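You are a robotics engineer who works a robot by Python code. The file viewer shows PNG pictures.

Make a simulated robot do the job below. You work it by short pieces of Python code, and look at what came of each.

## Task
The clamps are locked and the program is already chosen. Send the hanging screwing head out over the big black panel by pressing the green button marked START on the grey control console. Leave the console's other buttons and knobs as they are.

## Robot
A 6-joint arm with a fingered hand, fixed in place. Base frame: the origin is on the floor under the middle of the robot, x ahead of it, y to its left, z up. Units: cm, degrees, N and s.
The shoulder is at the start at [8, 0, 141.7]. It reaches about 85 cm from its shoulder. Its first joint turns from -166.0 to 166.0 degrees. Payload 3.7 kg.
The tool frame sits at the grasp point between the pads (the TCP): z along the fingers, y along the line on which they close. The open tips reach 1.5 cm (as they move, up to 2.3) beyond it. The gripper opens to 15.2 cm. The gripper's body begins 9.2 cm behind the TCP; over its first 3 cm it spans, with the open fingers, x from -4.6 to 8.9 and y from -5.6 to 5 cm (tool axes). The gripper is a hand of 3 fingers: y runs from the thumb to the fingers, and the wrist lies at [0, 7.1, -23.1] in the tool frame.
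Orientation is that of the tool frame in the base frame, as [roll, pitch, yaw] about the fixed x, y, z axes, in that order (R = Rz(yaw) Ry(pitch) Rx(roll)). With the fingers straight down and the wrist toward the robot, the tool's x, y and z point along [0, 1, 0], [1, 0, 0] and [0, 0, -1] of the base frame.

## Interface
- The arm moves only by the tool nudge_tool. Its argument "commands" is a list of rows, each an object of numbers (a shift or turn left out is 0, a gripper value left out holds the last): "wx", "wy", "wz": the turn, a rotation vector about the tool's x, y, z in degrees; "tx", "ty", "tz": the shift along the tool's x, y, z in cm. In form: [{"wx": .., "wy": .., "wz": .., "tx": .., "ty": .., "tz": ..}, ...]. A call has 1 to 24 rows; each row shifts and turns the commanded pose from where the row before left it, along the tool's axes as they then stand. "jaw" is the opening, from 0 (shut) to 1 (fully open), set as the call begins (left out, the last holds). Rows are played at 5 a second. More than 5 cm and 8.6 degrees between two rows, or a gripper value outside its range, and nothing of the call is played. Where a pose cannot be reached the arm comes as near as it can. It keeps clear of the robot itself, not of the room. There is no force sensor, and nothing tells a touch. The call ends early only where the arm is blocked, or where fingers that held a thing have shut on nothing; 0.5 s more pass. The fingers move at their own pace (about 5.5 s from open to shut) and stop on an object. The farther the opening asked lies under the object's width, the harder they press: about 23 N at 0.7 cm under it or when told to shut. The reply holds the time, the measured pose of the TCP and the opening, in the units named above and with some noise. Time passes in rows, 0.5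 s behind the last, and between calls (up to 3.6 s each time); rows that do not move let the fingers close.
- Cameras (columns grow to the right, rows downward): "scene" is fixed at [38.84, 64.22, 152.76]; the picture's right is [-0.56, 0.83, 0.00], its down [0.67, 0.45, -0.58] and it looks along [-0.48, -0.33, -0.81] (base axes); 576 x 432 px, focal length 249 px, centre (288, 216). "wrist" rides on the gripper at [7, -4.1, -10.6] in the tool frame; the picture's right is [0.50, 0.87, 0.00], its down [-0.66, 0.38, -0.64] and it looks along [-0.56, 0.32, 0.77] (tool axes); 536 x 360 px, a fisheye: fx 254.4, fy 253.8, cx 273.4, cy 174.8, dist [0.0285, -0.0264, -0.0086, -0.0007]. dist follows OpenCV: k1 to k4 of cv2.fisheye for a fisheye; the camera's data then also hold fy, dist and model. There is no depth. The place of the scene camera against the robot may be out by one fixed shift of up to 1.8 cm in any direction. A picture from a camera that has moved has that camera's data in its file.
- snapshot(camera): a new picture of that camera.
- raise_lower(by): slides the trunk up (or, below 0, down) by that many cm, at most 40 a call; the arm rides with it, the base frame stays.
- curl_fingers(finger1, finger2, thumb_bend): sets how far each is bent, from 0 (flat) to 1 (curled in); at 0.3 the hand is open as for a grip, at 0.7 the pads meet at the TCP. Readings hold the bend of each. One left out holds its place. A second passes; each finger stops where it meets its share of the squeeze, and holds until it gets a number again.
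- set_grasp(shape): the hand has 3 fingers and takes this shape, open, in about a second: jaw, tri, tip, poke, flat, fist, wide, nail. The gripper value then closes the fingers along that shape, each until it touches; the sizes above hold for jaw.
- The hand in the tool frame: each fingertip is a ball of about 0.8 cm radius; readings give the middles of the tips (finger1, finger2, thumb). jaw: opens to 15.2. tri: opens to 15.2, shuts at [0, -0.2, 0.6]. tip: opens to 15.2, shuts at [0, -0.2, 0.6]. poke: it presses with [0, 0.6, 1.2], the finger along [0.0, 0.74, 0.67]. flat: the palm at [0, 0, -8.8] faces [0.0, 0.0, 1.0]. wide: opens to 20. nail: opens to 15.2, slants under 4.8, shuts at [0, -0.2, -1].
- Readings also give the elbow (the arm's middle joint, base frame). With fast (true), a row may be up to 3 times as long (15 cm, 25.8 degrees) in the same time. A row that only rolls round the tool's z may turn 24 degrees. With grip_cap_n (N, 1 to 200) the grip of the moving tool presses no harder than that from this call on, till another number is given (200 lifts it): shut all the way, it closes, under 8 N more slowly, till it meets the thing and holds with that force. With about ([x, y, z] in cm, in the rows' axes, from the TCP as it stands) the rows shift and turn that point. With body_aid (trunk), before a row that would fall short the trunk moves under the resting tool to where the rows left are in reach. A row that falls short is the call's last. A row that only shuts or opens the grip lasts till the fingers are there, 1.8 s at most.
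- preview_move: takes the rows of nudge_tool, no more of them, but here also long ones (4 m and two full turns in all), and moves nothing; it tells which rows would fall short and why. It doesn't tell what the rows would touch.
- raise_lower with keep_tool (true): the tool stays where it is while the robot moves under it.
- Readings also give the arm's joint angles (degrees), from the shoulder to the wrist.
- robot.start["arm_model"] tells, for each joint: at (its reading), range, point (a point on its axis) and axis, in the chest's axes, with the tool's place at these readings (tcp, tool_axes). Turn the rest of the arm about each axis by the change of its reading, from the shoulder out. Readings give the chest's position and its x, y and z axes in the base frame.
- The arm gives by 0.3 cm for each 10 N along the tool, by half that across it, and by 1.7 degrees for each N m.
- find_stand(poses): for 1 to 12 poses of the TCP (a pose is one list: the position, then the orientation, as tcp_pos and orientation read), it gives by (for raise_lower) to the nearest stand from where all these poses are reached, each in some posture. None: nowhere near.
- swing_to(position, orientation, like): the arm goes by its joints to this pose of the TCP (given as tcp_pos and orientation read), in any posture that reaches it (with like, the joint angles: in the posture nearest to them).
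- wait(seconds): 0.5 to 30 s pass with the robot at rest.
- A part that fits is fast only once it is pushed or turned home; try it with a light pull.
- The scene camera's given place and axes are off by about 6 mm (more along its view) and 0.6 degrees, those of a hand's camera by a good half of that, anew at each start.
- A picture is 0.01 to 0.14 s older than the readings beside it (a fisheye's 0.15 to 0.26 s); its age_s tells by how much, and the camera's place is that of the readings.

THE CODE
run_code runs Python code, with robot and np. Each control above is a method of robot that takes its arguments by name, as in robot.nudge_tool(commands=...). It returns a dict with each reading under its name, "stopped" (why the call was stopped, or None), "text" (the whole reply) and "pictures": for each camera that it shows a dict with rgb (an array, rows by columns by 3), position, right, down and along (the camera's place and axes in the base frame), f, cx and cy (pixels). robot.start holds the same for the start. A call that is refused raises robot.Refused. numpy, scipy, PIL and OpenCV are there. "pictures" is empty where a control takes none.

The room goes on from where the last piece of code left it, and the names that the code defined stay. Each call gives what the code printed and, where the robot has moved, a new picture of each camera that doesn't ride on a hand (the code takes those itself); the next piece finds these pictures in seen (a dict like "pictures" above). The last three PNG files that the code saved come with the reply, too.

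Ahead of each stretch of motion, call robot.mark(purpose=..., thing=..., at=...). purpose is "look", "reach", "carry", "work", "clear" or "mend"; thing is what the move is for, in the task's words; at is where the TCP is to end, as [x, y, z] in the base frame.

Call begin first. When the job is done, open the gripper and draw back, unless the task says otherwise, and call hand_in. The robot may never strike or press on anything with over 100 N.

Request:
begin()

```text
The code runs in /workdir/runs/start0.
t: 0.0
tcp_pos: [10.13, 59.08, 121.97]
orientation: [-180.0, 0.0, 90.0]
finger_gap: 15.17
shape: jaw
bend: [0.3, 0.3, 0.3]
fingertips: [[7.3, 4.27, 0.65], [-7.33, 4.25, 0.55], [-0.01, -8.37, 0.59]]
joint angles: [-81.1, 78.8, 0.0, 32.7, 43.2, -112.0, 97.8]
elbow: [13.36, 33.57, 138.5]
trunk travel left (down, up): [-77.7, 6.3]
chest position: [0.09, 0.07, 141.61]
chest axes: [[1.0, 0.0, 0.0], [0.0, 1.0, -0.0002], [0.0, 0.0002, 1.0]]
at 0 s; pictures: scene
```

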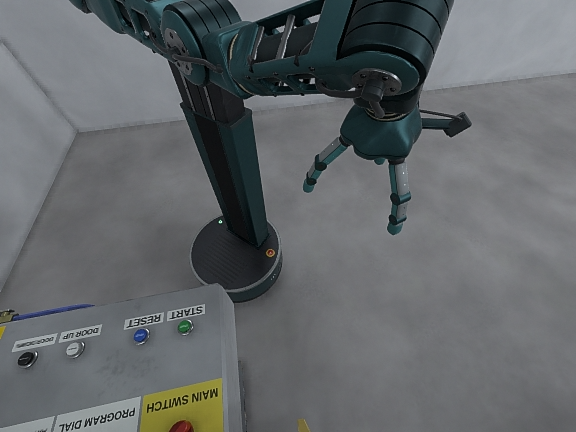

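```python
from PIL import Image
import json
s=robot.start
for k,v in s.items():
    if k not in('pictures',): print(k, v)
for c,p in s['pictures'].items():
    print(c,{k:v for k,v in p.items() if k!='rgb'})
sc=robot.snapshot(camera='scene'); w=robot.snapshot(camera='wrist')
print(w['text'])
P=sc['pictures']['scene']; W=w['pictures']['wrist']
print({k:v for k,v in W.items() if k!='rgb'})
Image.fromarray(P['rgb']).resize((1440,1080),Image.LANCZOS).save('scene.png')
Image.fromarray(P['rgb'][270:432,0:288]).rotate(180).resize((1440,810),Image.LANCZOS).save('crop.png')
Image.fromarray(W['rgb']).resize((1072,720),Image.LANCZOS).save('wrist.png')
```

```text
stopped None
text t: 0.0
tcp_pos: [10.13, 59.08, 121.97]
orientation: [-180.0, 0.0, 90.0]
finger_gap: 15.17
shape: jaw
bend: [0.3, 0.3, 0.3]
fingertips: [[7.3, 4.27, 0.65], [-7.33, 4.25, 0.55], [-0.01, -8.37, 0.59]]
joint angles: [-81.1, 78.8, 0.0, 32.7, 43.2, -112.0, 97.8]
elbow: [13.36, 33.57, 138.5]
trunk travel left (down, up): [-77.7, 6.3]
chest position: [0.09, 0.07, 141.61]
chest axes: [[1.0, 0.0, 0.0], [0.0, 1.0, -0.0002], [0.0, 0.0002, 1.0]]
t 0.0
tcp_pos [10.13, 59.08, 121.97]
orientation [-180.0, 0.0, 90.0]
finger_gap 15.17
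shape jaw
bend [0.3, 0.3, 0.3]
fingertips [[7.3, 4.27, 0.65], [-7.33, 4.25, 0.55], [-0.01, -8.37, 0.59]]
joint angles [-81.1, 78.8, 0.0, 32.7, 43.2, -112.0, 97.8]
elbow [13.36, 33.57, 138.5]
trunk travel left (down, up) [-77.7, 6.3]
chest position [0.09, 0.07, 141.61]
chest axes [[1.0, 0.0, 0.0], [0.0, 1.0, -0.0002], [0.0, 0.0002, 1.0]]
arm_model {'at': [-81.11, 78.84, 0.0, 32.73, 43.18, -111.97, 97.81], 'range': [[-164.0, 164.0], [-66.0, 124.0], [0.0, 0.0], [2.0, 147.0], [-164.0, 164.0], [-115.0, 55.0], [-172.0, 172.0]], 'point': [[8.0, -0.03, 9.83], [8.0, -0.03, 0.01], [9.55, 9.89, -1.97], [13.28, 33.72, -3.15], [14.68, 42.69, -3.33], [17.24, 59.04, 3.22], [12.74, 59.04, -2.15]], 'axis': [[0.0, 0.0002, -1.0], [0.988, -0.1545, -0.0001], [0.0, 0.0, 0.0], [0.988, -0.1545, -0.0001], [0.1436, 0.9187, 0.3679], [0.7593, 0.1361, -0.6364], [-0.6424, 0.0001, -0.7664]], 'slides': [False, False, False, False, False, False, False], 'tcp': [10.18, 59.04, -19.84], 'tool_axes': [[-0.0001, 1.0, 0.0002], [1.0, 0.0001, 0.0005], [0.0005, 0.0002, -1.0]]}
scene {'position': array([ 38.84,  64.22, 152.76]), 'right': array([-0.5599,  0.8286,  0.    ]), 'down': array([ 0.6727,  0.4546, -0.5838]), 'along': array([-0.4837, -0.3269, -0.8119]), 'f': 248.7, 'cx': 288.0, 'cy': 216.0, 'age_s': 0.08}
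wrist {'position': array([  6.06,  66.04, 132.33]), 'right': array([8.655e-01, 5.010e-01, 3.000e-04]), 'down': array([ 0.383 , -0.662 ,  0.6442]), 'along': array([ 0.3229, -0.5575, -0.7648]), 'f': 254.4, 'cx': 273.4, 'cy': 174.8, 'fy': 253.8, 'dist': array([ 0.0285, -0.0264, -0.0086, -0.0007]), 'model': 'fisheye', 'age_s': 0.165}
taken
{'position': array([  6.06,  66.04, 132.33]), 'right': array([8.655e-01, 5.010e-01, 3.000e-04]), 'down': array([ 0.383 , -0.662 ,  0.6442]), 'along': array([ 0.3229, -0.5575, -0.7648]), 'f': 254.4, 'cx': 273.4, 'cy': 174.8, 'fy': 253.8, 'dist': array([ 0.0285, -0.0264, -0.0086, -0.0007]), 'model': 'fisheye', 'age_s': 0.165}
at 0 s; pictures: scene.png, crop.png, wrist.png
```

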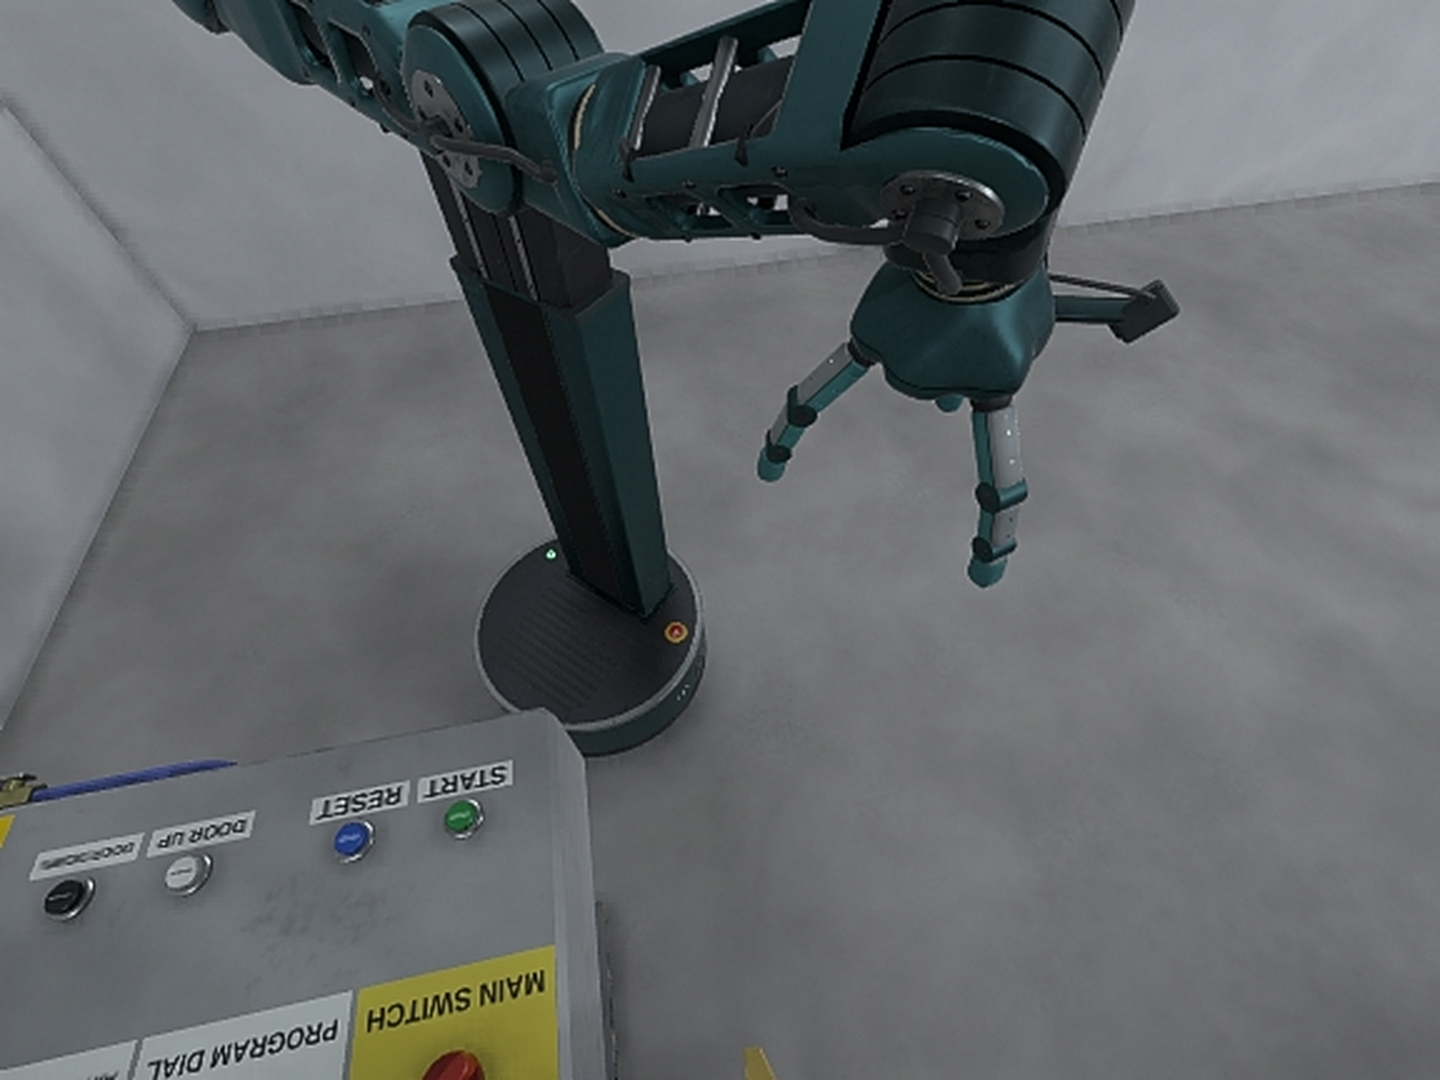

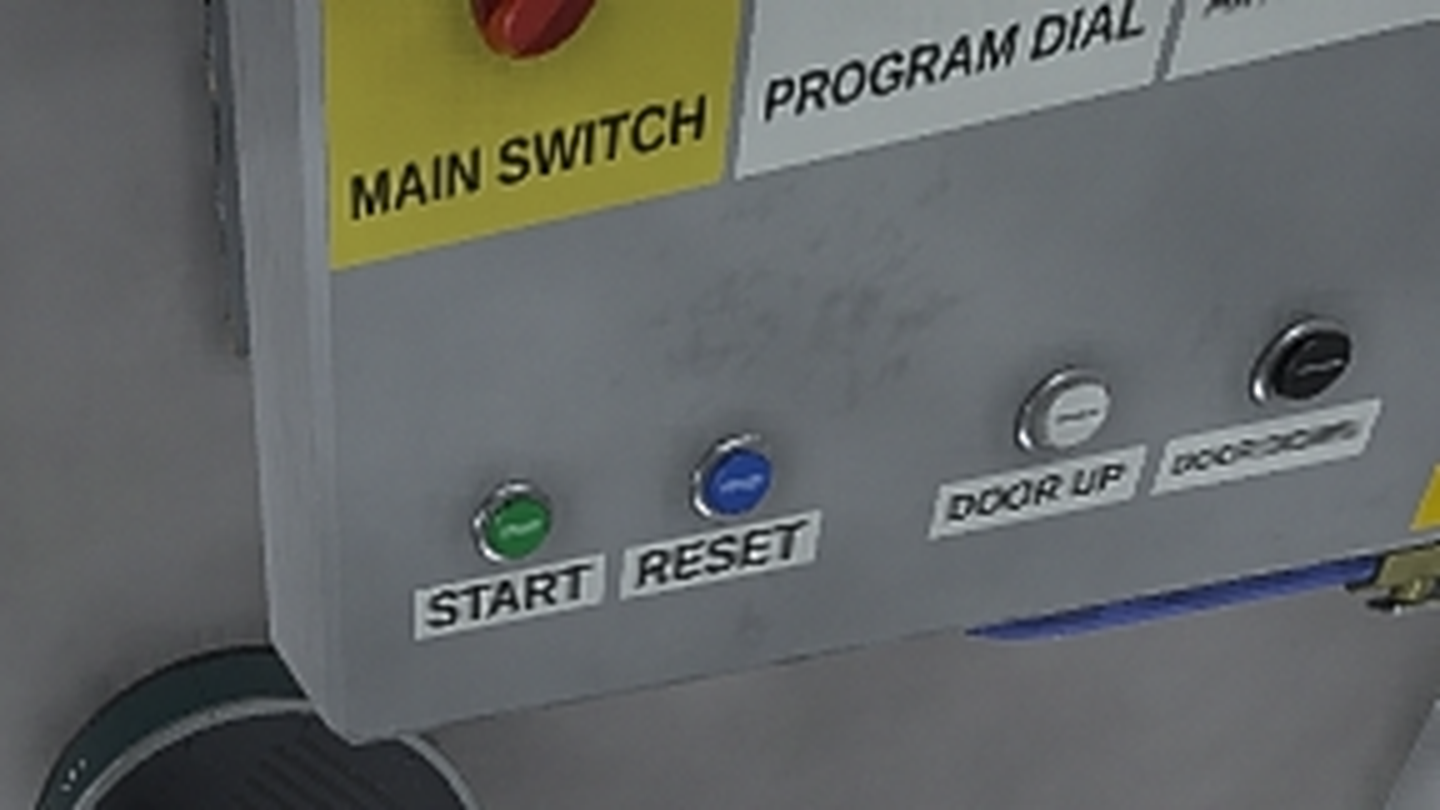

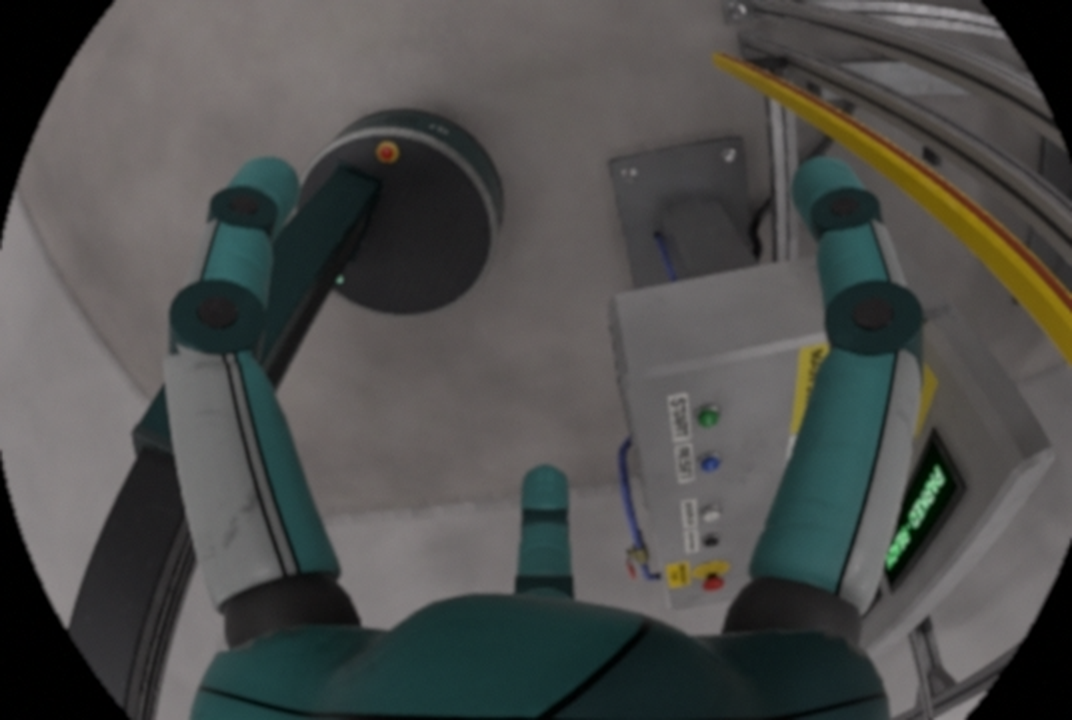

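```python
import cv2
def avg(cam,n=8):
    ps=[robot.snapshot(camera=cam)['pictures'][cam] for i in range(n)]
    p=dict(ps[-1]); p['rgb']=np.mean([q['rgb'].astype(float) for q in ps],0).round().astype(np.uint8)
    for k in('position','right','down','along'): p[k]=np.mean([q[k] for q in ps],0)
    return p
P0=avg('scene'); W0=avg('wrist')
def crop(p,x0,y0,x1,y1,k,name):
    Image.fromarray(p['rgb'][y0:y1,x0:x1]).resize(((x1-x0)*k,(y1-y0)*k),Image.BICUBIC).save(name)
crop(W0,290,120,450,320,6,'w.png')
crop(P0,0,272,260,432,6,'s.png')
crop(W0,400,0,536,360,3,'w2.png')
```

```text
at 0 s; pictures: w.png, s.png, w2.png
```

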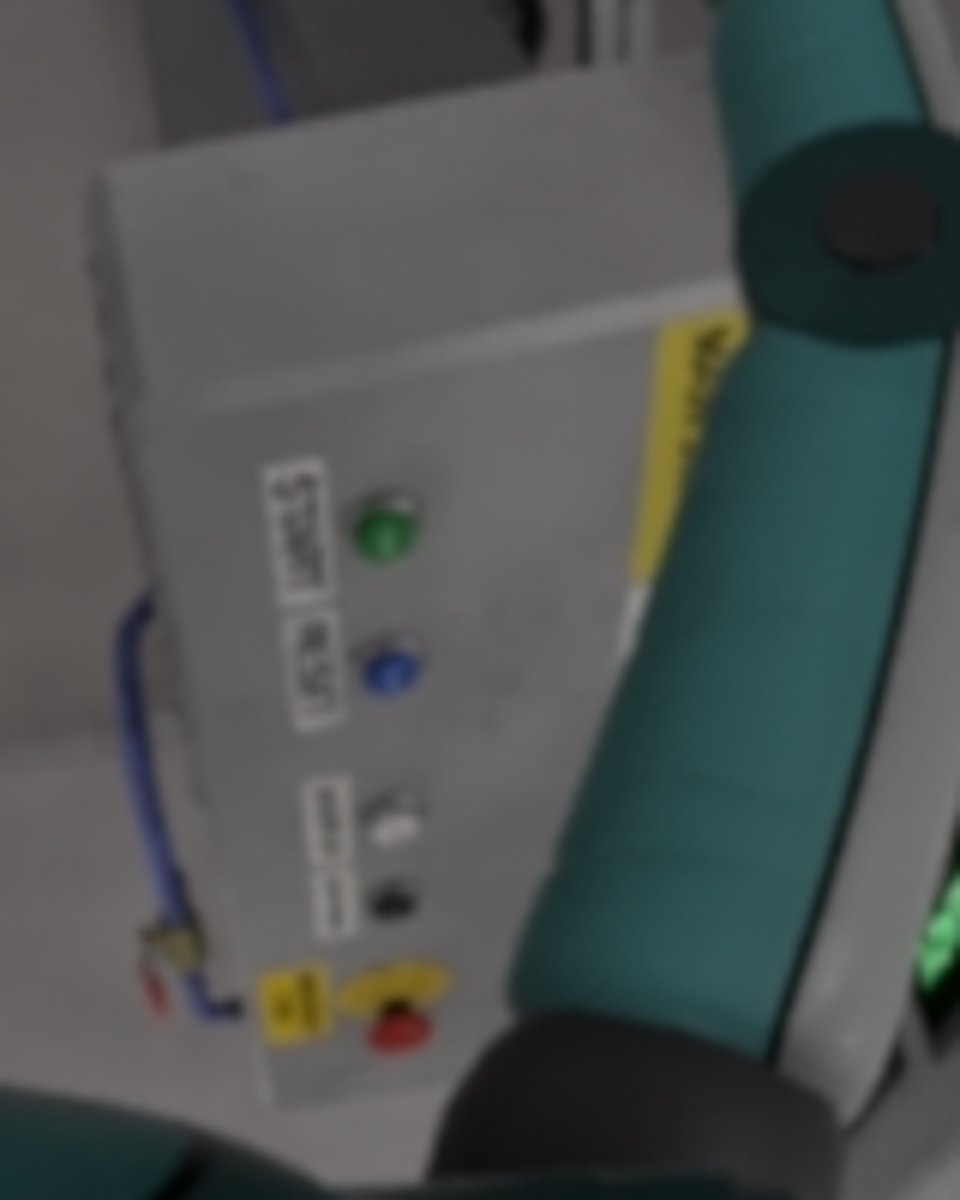

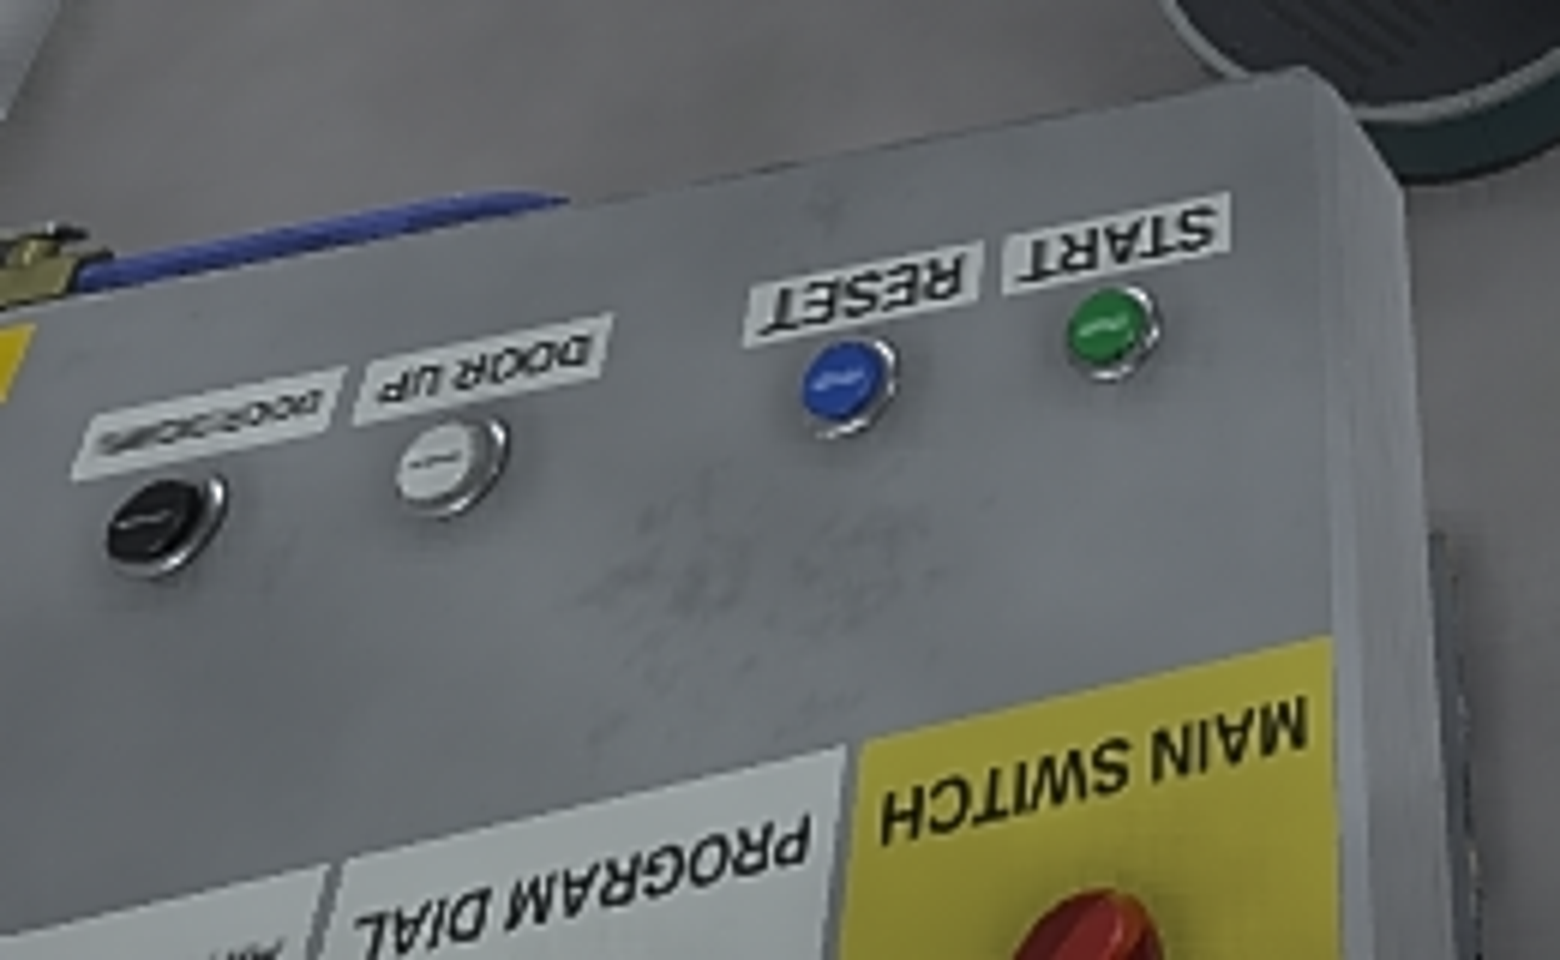

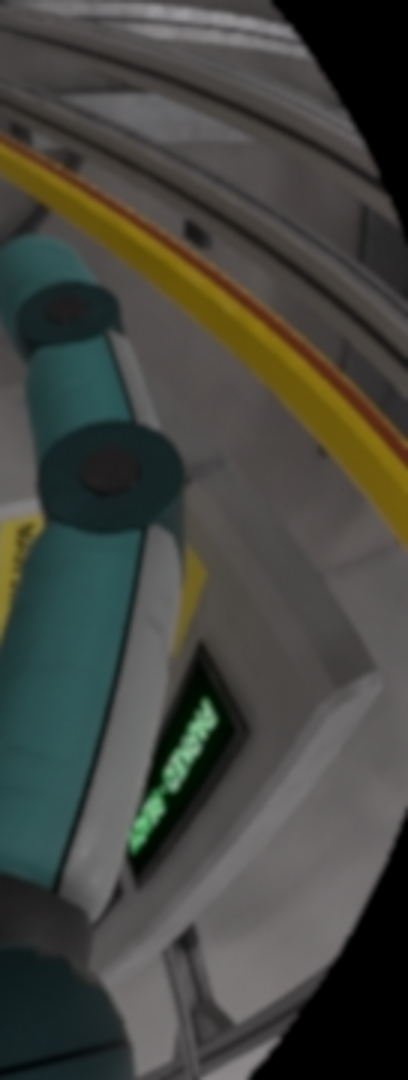

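```python
np.set_printoptions(precision=2,suppress=True)
def ray(p,u,v):
    if p.get('model')=='fisheye':
        x=(u-p['cx'])/p['f']; y=(v-p['cy'])/p['fy']; td=np.hypot(x,y); k=p['dist']; t=td
        for i in range(50): t=td/(1+k[0]*t**2+k[1]*t**4+k[2]*t**6+k[3]*t**8)
        d=np.array([x/td*np.sin(t),y/td*np.sin(t),np.cos(t)])
    else:
        d=np.array([(u-p['cx'])/p['f'],(v-p['cy'])/p['f'],1])
    d=d[0]*p['right']+d[1]*p['down']+d[2]*p['along']
    return np.array(p['position']),d/np.linalg.norm(d)
def proj(p,X):
    d=np.array(X)-p['position']; x,y,z=d@p['right'],d@p['down'],d@p['along']
    if p.get('model')=='fisheye':
        r=np.hypot(x,y); t=np.arctan2(r,z); k=p['dist']; td=t*(1+k[0]*t**2+k[1]*t**4+k[2]*t**6+k[3]*t**8)
        return np.array([p['cx']+p['f']*td*x/r,p['cy']+p['fy']*td*y/r])
    return np.array([p['cx']+p['f']*x/z,p['cy']+p['f']*y/z])
def tri(rs):
    A=sum(np.eye(3)-np.outer(d,d) for o,d in rs); b=sum((np.eye(3)-np.outer(d,d))@o for o,d in rs)
    X=np.linalg.solve(A,b); return X,[round(float(np.linalg.norm(np.cross(X-o,d))),2) for o,d in rs]
pts={'start':((1105,328),(385,538)),'reset':((840,381),(389,676)),'up':((434,463),(394,830)),'down':((148,520),(392,906)),
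'S_bl':((1230,191),(264,467)),'S_tl':((1229,250),(322,458)),'S_br':((1005,237),(282,606)),'S_tr':((1000,296),(336,598)),
'R_br':((752,285),(298,730)),'R_tr':((741,349),(344,724)),'U_bl':((614,313),(305,783)),'U_tl':((601,376),(348,777)),
'D_br':((92,417),(321,939)),'D_tr':((70,482),(357,933)),'Y_l':((1331,635),(661,324)),'Y_r':((862,741),(630,583))}
uvS={k:(a[0]/6-.5,272+a[1]/6-.5) for k,(a,b) in pts.items()}
uvW={k:(290+b[0]/6-.5,120+b[1]/6-.5) for k,(a,b) in pts.items()}
X0={}
for k in pts:
    X0[k],e=tri([ray(P0,*uvS[k]),ray(W0,*uvW[k])]); print(k,X0[k],e)
Q=np.array([X0[k] for k in pts if '_' in k]); c=Q.mean(0); n=np.linalg.svd(Q-c)[2][2]; n*=np.sign(n[2]); print(n,(Q-c)@n,[(X0[k]-c)@n for k in('start','reset','up','down')])
from scipy.spatial.transform import Rotation as Rot
R0=Rot.from_euler('xyz',s['orientation'],degrees=True).as_matrix()
for t in s['fingertips']:
    X=np.array(s['tcp_pos'])+R0@t; print(X,proj(P0,X)*2.5,proj(W0,X)*2)
print('yellow post foot',tri([ray(P0,752/2.5,1048/2.5),ray(W0,716/2,58/2)]))
for uv in[(900/2,180/2),(1070/2,335/2)]: print(ray(W0,*uv))
print(ray(W0,1050/2,455/2))
```

```text
start [41.52 39.55 96.15] [0.33, 0.33]
reset [47.89 33.13 95.97] [0.32, 0.32]
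up [57.21 23.87 95.89] [0.33, 0.33]
down [63.66 17.3  95.39] [0.38, 0.38]
S_bl [35.62 39.6  95.47] [0.45, 0.45]
S_tl [37.16 41.06 95.5 ] [0.39, 0.39]
S_br [41.5  33.74 95.2 ] [0.43, 0.43]
S_tr [42.97 35.31 95.37] [0.41, 0.41]
R_br [47.81 27.47 95.23] [0.44, 0.44]
R_tr [49.32 28.94 95.27] [0.33, 0.33]
U_bl [51.23 24.1  95.07] [0.47, 0.47]
U_tl [52.67 25.59 95.14] [0.37, 0.37]
D_br [63.51 11.89 94.8 ] [0.44, 0.44]
D_tr [64.83 13.47 94.89] [0.38, 0.38]
Y_l [43.81 52.19 95.46] [0.2, 0.2]
Y_r [54.13 41.93 95.19] [0.23, 0.23]
[ 0.01 -0.01  1.  ] [ 0.01  0.04 -0.13  0.04  0.03  0.09 -0.06  0.02 -0.05  0.05  0.   -0.04] [np.float64(0.7649019649649959), np.float64(0.7266358799921521), np.float64(0.8507182438884031), np.float64(0.4967679614886717)]
[ 14.4   66.38 121.32] [982.56 589.14] [841.46 185.47]
[ 14.38  51.75 121.42] [770.56 482.46] [547.8  495.88]
[  1.76  59.07 121.38] [947.4 416.4] [256.35 185.51]
yellow post foot (array([42.56, 73.18, 23.68]), [0.23, 0.23])
(array([  6.06,  66.04, 132.33]), array([ 0.66,  0.11, -0.74]))
(array([  6.06,  66.04, 132.33]), array([ 0.9 ,  0.17, -0.4 ]))
(array([  6.06,  66.04, 132.33]), array([ 0.96,  0.01, -0.29]))
at 0 s; pictures: none, as the robot has not moved
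```

```python
robot.mark(purpose='reach',thing='green START button',at=[41.5,39.5,105])
r=robot.set_grasp(shape='poke'); print(r['text'])
P1=avg('scene'); W1=avg('wrist')
crop(P1,270,60,500,260,5,'s.png'); crop(W1,0,0,536,360,2,'w.png')
```

```text
t: 1.6
tcp_pos: [10.13, 59.08, 121.97]
orientation: [-180.0, 0.0, 90.0]
finger_gap: 0.02
shape: poke
bend: [0.78, 0.78, 0.94]
fingertips: [[1.64, 0.94, -3.2], [-1.61, 0.94, -3.2], [0.05, 0.5, 0.54]]
joint angles: [-81.1, 78.8, 0.0, 32.7, 43.2, -112.0, 97.8]
elbow: [13.36, 33.57, 138.5]
trunk travel left (down, up): [-77.7, 6.3]
chest position: [0.09, 0.07, 141.61]
chest axes: [[1.0, 0.0, 0.0], [0.0, 1.0, -0.0002], [0.0, 0.0002, 1.0]]
at 2 s; pictures: scene, s.png, w.png
```

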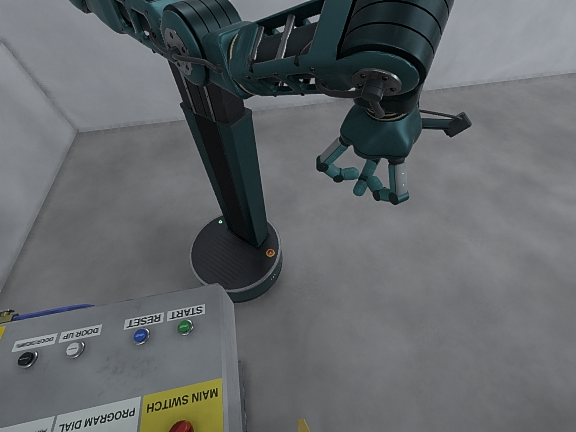

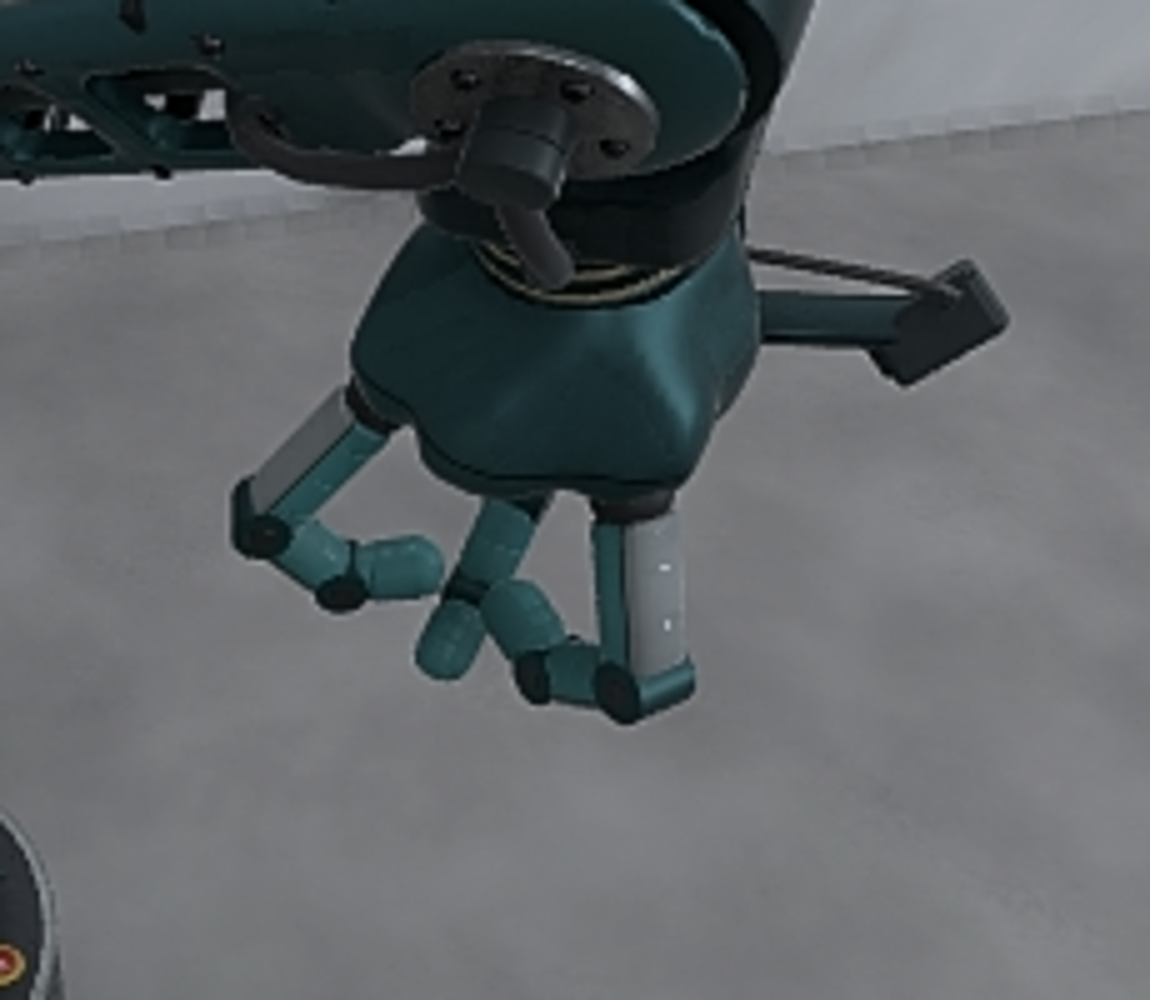

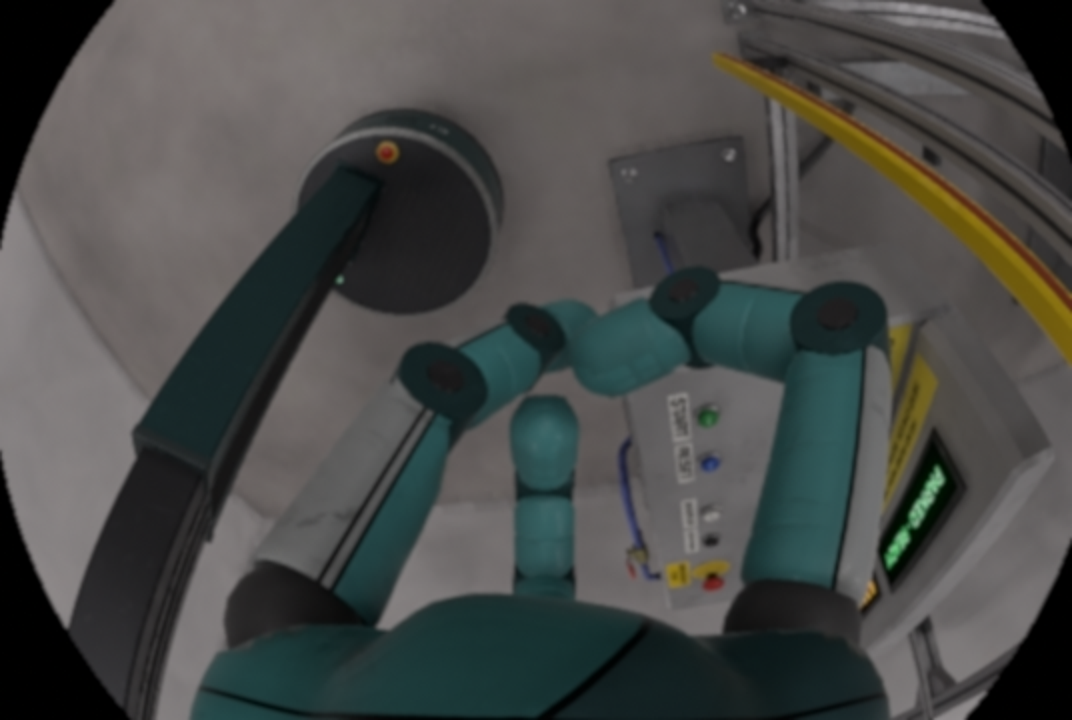

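```python
def onz(p,u,v,z):
    o,d=ray(p,u,v); return o+d*(z-o[2])/d[2]
print('rear riser foot',onz(W1,945/2,310/2,95.3))
tcp=np.array(r['tcp_pos'])
for nm,a,b in[('f1 distal',(535,678),(685,291)),('f1 mid',(618,692),(836,314))]:
    X,e=tri([ray(P1,270+a[0]/5-.5,60+a[1]/5-.5),ray(W1,b[0]/2-.5,b[1]/2-.5)]); print(nm,R0.T@(X-tcp),e)
tip=np.array(r['fingertips'][2])
print('tip in scene crop',(proj(P1,tcp+R0@tip)+.5-[270,60])*5)
B=X0['start'].copy()
hover=B+[0,0,5+0.8]-R0@tip
def path_rows(ctrl,N):
    ctrl=np.array(ctrl,float)
    def bez(t):
        q=ctrl.copy()
        while len(q)>1: q=q[:-1]*(1-t)+q[1:]*t
        return q[0]
    C=np.array([bez(t) for t in np.linspace(0,1,400)]); L=np.r_[0,np.cumsum(np.linalg.norm(np.diff(C,axis=0),axis=1))]
    u=np.linspace(0,1,N+1); u=(3*u**2-2*u**3)*L[-1]
    Pp=np.stack([np.interp(u,L,C[:,i]) for i in range(3)],1)
    return [dict(zip(('tx','ty','tz'),map(float,R0.T@d))) for d in np.diff(Pp,axis=0)]
rows=path_rows([tcp,hover+[-4,2.5,11],hover],16)
print(hover,max(np.linalg.norm(list(q.values())) for q in rows))
print(robot.preview_move(commands=rows+[{'tz':3},{'tz':3}])['text'])
```

```text
rear riser foot [57.09 66.18 95.3 ]
f1 distal [ 3.02  1.05 -2.  ] [0.55, 0.55]
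f1 mid [ 5.17  2.24 -4.23] [0.38, 0.38]
tip in scene crop [445.82 690.93]
[ 41.02  39.5  102.49] 3.963096879378858
would fall short: row 3, 4, 5, 6, 7, 8, 9, 10, 11, 12, 13, 14 (row 3: joint 5 at its end (1 is at the shoulder); short by 2.3 cm and 0.0 degrees; another posture of the arm reaches the last pose; with body_aid the robot looks for a place from which the rows are in reach)
fingertips at the last pose, as now bent (base frame): [[42.0, 41.1, 99.6], [42.0, 37.9, 99.6], [41.6, 39.5, 95.9]]
at 2 s; pictures: scene
```

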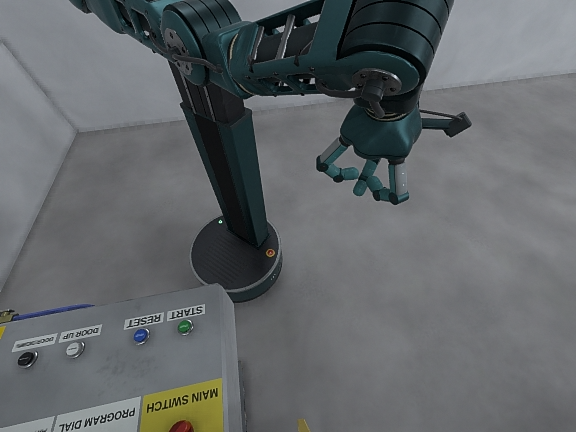

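```python
from scipy.optimize import least_squares
from scipy.spatial.transform import Slerp
am=s['arm_model']; ch=np.array(s['chest position'])
def fk(q):
    R=np.eye(3); t=np.zeros(3)
    for i in range(7):
        a=np.array(am['axis'][i]); 
        if not a.any(): continue
        Ri=Rot.from_rotvec(a/np.linalg.norm(a)*np.radians(q[i]-am['at'][i])).as_matrix(); p=np.array(am['point'][i])
        t=t+R@(p-Ri@p); R=R@Ri
    return ch+t+R@am['tcp'],R@np.array(am['tool_axes']).T
def ik(p,R,q0):
    def f(q):
        pp,RR=fk(q); return np.r_[pp-p,Rot.from_matrix(RR.T@R).as_rotvec()*30,q[2]]
    return least_squares(f,q0).x
def path(ctrl,Ra,Rb,N):
    ctrl=np.array(ctrl,float)
    def bez(t):
        q=ctrl.copy()
        while len(q)>1: q=q[:-1]*(1-t)+q[1:]*t
        return q[0]
    C=np.array([bez(t) for t in np.linspace(0,1,400)]); L=np.r_[0,np.cumsum(np.linalg.norm(np.diff(C,axis=0),axis=1))]
    u=np.linspace(0,1,N+1); u=np.clip(3*u**2-2*u**3,0,1)
    Pp=np.stack([np.interp(u*L[-1],L,C[:,i]) for i in range(3)],1)
    Rs=Slerp([0,1],Rot.from_matrix([Ra,Rb]))(u).as_matrix()
    rows=[]
    for i in range(N):
        d=Rs[i].T@(Pp[i+1]-Pp[i]); w=Rot.from_matrix(Rs[i].T@Rs[i+1]).as_rotvec(degrees=True)
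        rows.append(dict(zip(('tx','ty','tz','wx','wy','wz'),map(float,np.r_[d,w]))))
    return rows,Pp,Rs
for yaw in(70,60,50):
    R1=Rot.from_euler('xyz',[180,0,yaw],degrees=True).as_matrix()
    hover=B+[0,0,5.8]-R1@tip
    rows,Pp,Rs=path([tcp,hover+[-6,4,8],hover],R0,R1,16)
    q=np.array(r['joint angles']); qs=[]
    for p_,R_ in zip(Pp,Rs): q=ik(p_,R_,q); qs.append(q)
    print(yaw,np.array(qs)[:,5],q)
    print(robot.preview_move(commands=rows+[{'tz':3},{'tz':3}])['text'])
```

```text
70 [-112.2  -113.09 -115.16 -117.61 -119.98 -122.08 -123.8  -125.07 -125.84
 -126.09 -125.79 -124.96 -123.68 -122.1  -120.5  -119.24 -118.75] [ -43.23   49.32    0.     55.94   40.87 -118.75   79.24]
would fall short: row 3, 4, 5, 6, 7, 8, 9, 10, 11 (row 3: joint 5 at its end (1 is at the shoulder); short by 1.8 cm and 1.0 degrees; another posture of the arm reaches the last pose; with body_aid the robot looks for a place from which the rows are in reach)
fingertips at the last pose, as now bent (base frame): [[42.5, 40.9, 99.6], [41.4, 37.9, 99.6], [41.6, 39.5, 95.9]]
60 [-112.2  -113.07 -115.06 -117.31 -119.42 -121.17 -122.49 -123.33 -123.64
 -123.43 -122.7  -121.5  -119.92 -118.14 -116.42 -115.12 -114.62] [ -42.78   46.83    0.     61.07   42.47 -114.62   88.85]
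would fall short: row 3, 4, 5, 6, 7, 8, 9 (row 3: joint 5 at its end (1 is at the shoulder); short by 1.7 cm and 1.0 degrees; another posture of the arm reaches the last pose; with body_aid the robot looks for a place from which the rows are in reach)
fingertips at the last pose, as now bent (base frame): [[42.7, 40.7, 99.6], [41.1, 37.9, 99.6], [41.6, 39.5, 95.9]]
50 [-112.2  -113.06 -114.95 -117.02 -118.85 -120.27 -121.2  -121.61 -121.47
 -120.81 -119.63 -118.02 -116.09 -114.04 -112.14 -110.74 -110.21] [ -42.52   44.44    0.     65.95   42.76 -110.21   97.99]
would fall short: row 3, 4, 5, 6, 7, 8 (row 3: joint 5 at its end (1 is at the shoulder); short by 1.2 cm and 1.0 degrees; another posture of the arm reaches the last pose; with body_aid the robot looks for a place from which the rows are in reach)
fingertips at the last pose, as now bent (base frame): [[42.9, 40.5, 99.6], [40.8, 38.0, 99.6], [41.5, 39.5, 95.9]]
at 2 s; pictures: scene
```

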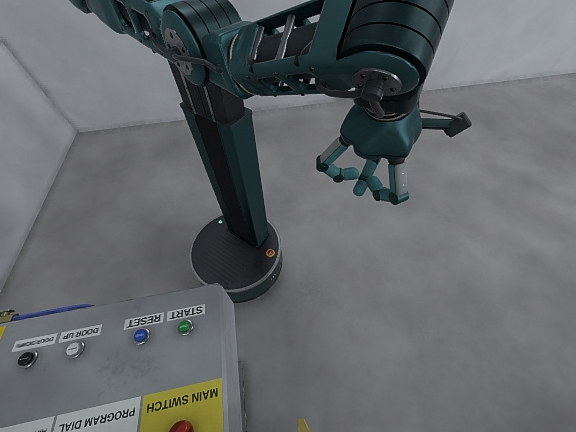

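```python
def Rof(yaw,tilt):
    return Rot.from_rotvec(np.radians(tilt)*np.array([.707,-.707,0])).as_matrix()@Rot.from_euler('xyz',[180,0,yaw],degrees=True).as_matrix()
for yaw,tilt in((50,12),(40,10),(30,10),(20,10),(30,6),(20,0)):
    R1=Rof(yaw,tilt)
    hover=B+[0,0,5.8]-R1@tip
    rows,Pp,Rs=path([tcp,hover+[-9,11,8],hover],R0,R1,16)
    q=np.array(r['joint angles']); qs=[]
    for p_,R_ in zip(Pp,Rs): q=ik(p_,R_,q); qs.append(q)
    print(yaw,tilt,R1[:,2],np.array(qs)[:,5].min(),q,'down in tool',R1.T@[0,0,-1], 'LOS',R1.T@(P0['position']-B)/5.2)
    print(robot.preview_move(commands=rows+[dict(zip(('tx','ty','tz'),map(float,R1.T@[0,0,-3])))]*2)['text'])
```

```text
50 12 [ 0.15  0.15 -0.98] -117.64104678887018 [ -42.26   35.23    0.     83.17   42.45 -107.29   95.15] down in tool [-0.21 -0.02  0.98] LOS [  5.49  -3.25 -10.03]
would fall short: row 4, 5, 6, 8 (row 4: joint 5 at its end (1 is at the shoulder); short by 2.5 cm and 3.0 degrees; another posture of the arm reaches the last pose; with body_aid the robot looks for a place from which the rows are in reach)
fingertips at the last pose, as now bent (base frame): [[42.3, 39.9, 99.8], [40.3, 37.5, 99.2], [41.6, 39.5, 95.9]]
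40 10 [ 0.12  0.12 -0.98] -116.46415873082616 [ -42.25   34.67   -0.     84.11   41.67 -102.76  104.13] down in tool [-0.17  0.02  0.98] LOS [  4.49  -4.13 -10.2 ]
would fall short: row 4 (row 4: joint 5 at its end (1 is at the shoulder); short by 0.9 cm and 1.0 degrees; another posture of the arm reaches the last pose; with body_aid the robot looks for a place from which the rows are in reach)
fingertips at the last pose, as now bent (base frame): [[42.6, 39.8, 99.8], [40.1, 37.7, 99.2], [41.5, 39.5, 95.9]]
30 10 [ 0.12  0.12 -0.98] -115.57317268159163 [-42.44  32.72   0.    87.33  39.7  -97.52 112.42] down in tool [-0.17  0.04  0.98] LOS [  3.71  -4.84 -10.2 ]
every row is in reach
fingertips at the last pose, as now bent (base frame): [[42.6, 39.5, 99.8], [39.9, 37.9, 99.2], [41.5, 39.5, 95.9]]
20 10 [ 0.12  0.12 -0.98] -115.00403568463658 [-42.89  30.89   0.    90.3   36.67 -92.43 120.85] down in tool [-0.16  0.07  0.98] LOS [  2.81  -5.41 -10.2 ]
every row is in reach
fingertips at the last pose, as now bent (base frame): [[42.7, 39.2, 99.8], [39.7, 38.2, 99.2], [41.5, 39.5, 95.9]]
30 6 [ 0.07  0.07 -0.99] -115.41309735697804 [-42.53  35.59  -0.    82.71  39.71 -99.24 113.86] down in tool [-0.1   0.03  0.99] LOS [  3.01  -4.66 -10.51]
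every row is in reach
fingertips at the last pose, as now bent (base frame): [[42.8, 39.7, 99.7], [40.1, 38.1, 99.4], [41.5, 39.5, 95.9]]
20 0 [ 0. -0. -1.] -114.59207129195306 [-43.07  38.11  -0.    78.54  36.54 -96.82 124.1 ] down in tool [ 0. -0.  1.] LOS [  1.14  -4.63 -10.89]
every row is in reach
fingertips at the last pose, as now bent (base frame): [[43.2, 39.7, 99.6], [40.2, 38.6, 99.6], [41.5, 39.5, 95.9]]
at 2 s; pictures: scene
```

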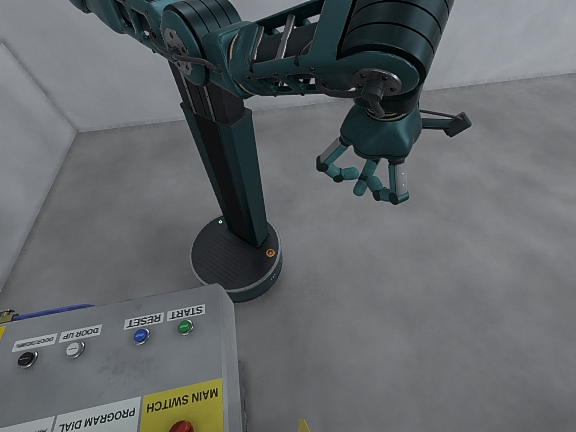

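```python
R1=Rof(22,8)
hover=B+[0,0,5.8]-R1@tip
rows,Pp,Rs=path([tcp,hover+[-11,14,5],hover],R0,R1,16)
q=np.array(r['joint angles']); qs=[]
for p_,R_ in zip(Pp,Rs): q=ik(p_,R_,q); qs.append(q)
print(np.array(qs)[:,5])
pv=robot.preview_move(commands=rows)['text']; print(pv)
if 'every row is in reach' in pv and np.array(qs)[:,5].min()>-114.5:
    robot.mark(purpose='reach',thing='green START button',at=[float(x) for x in hover])
    r=robot.nudge_tool(commands=rows); print(r['text'])
    P2=avg('scene'); W2=avg('wrist')
    crop(P2,100,250,280,420,6,'s.png'); crop(W2,0,0,536,360,3,'w.png'); crop(W2,200,50,350,200,8,'w2.png')
    print(proj(W2,B))
```

```text
[-112.2  -112.52 -113.07 -113.32 -113.03 -112.14 -110.73 -108.87 -106.71
 -104.4  -102.09  -99.93  -98.05  -96.52  -95.39  -94.7   -94.45]
every row is in reach
fingertips at the last pose, as now bent (base frame): [[42.8, 39.4, 105.7], [39.9, 38.2, 105.3], [41.5, 39.5, 101.9]]
t: 5.2
tcp_pos: [41.24, 39.91, 102.46]
orientation: [-176.8, -7.5, 21.7]
finger_gap: 0.02
shape: poke
bend: [0.78, 0.78, 0.9]
fingertips: [[1.76, 0.97, -3.41], [-1.7, 1.0, -3.43], [-0.04, 0.01, 0.61]]
joint angles: [-42.7, 32.7, 0.0, 87.3, 37.4, -94.2, 119.6]
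elbow: [23.56, 14.6, 114.82]
joints allow a turn about the tool's z of: [50.0, -40.0]
trunk travel left (down, up): [-77.7, 6.3]
chest position: [0.08, 0.04, 141.61]
chest axes: [[1.0, 0.0, 0.0001], [0.0, 1.0, 0.0], [-0.0001, 0.0, 1.0]]
[275.25 124.55]
at 5 s; pictures: scene, s.png, w.png, w2.png
```

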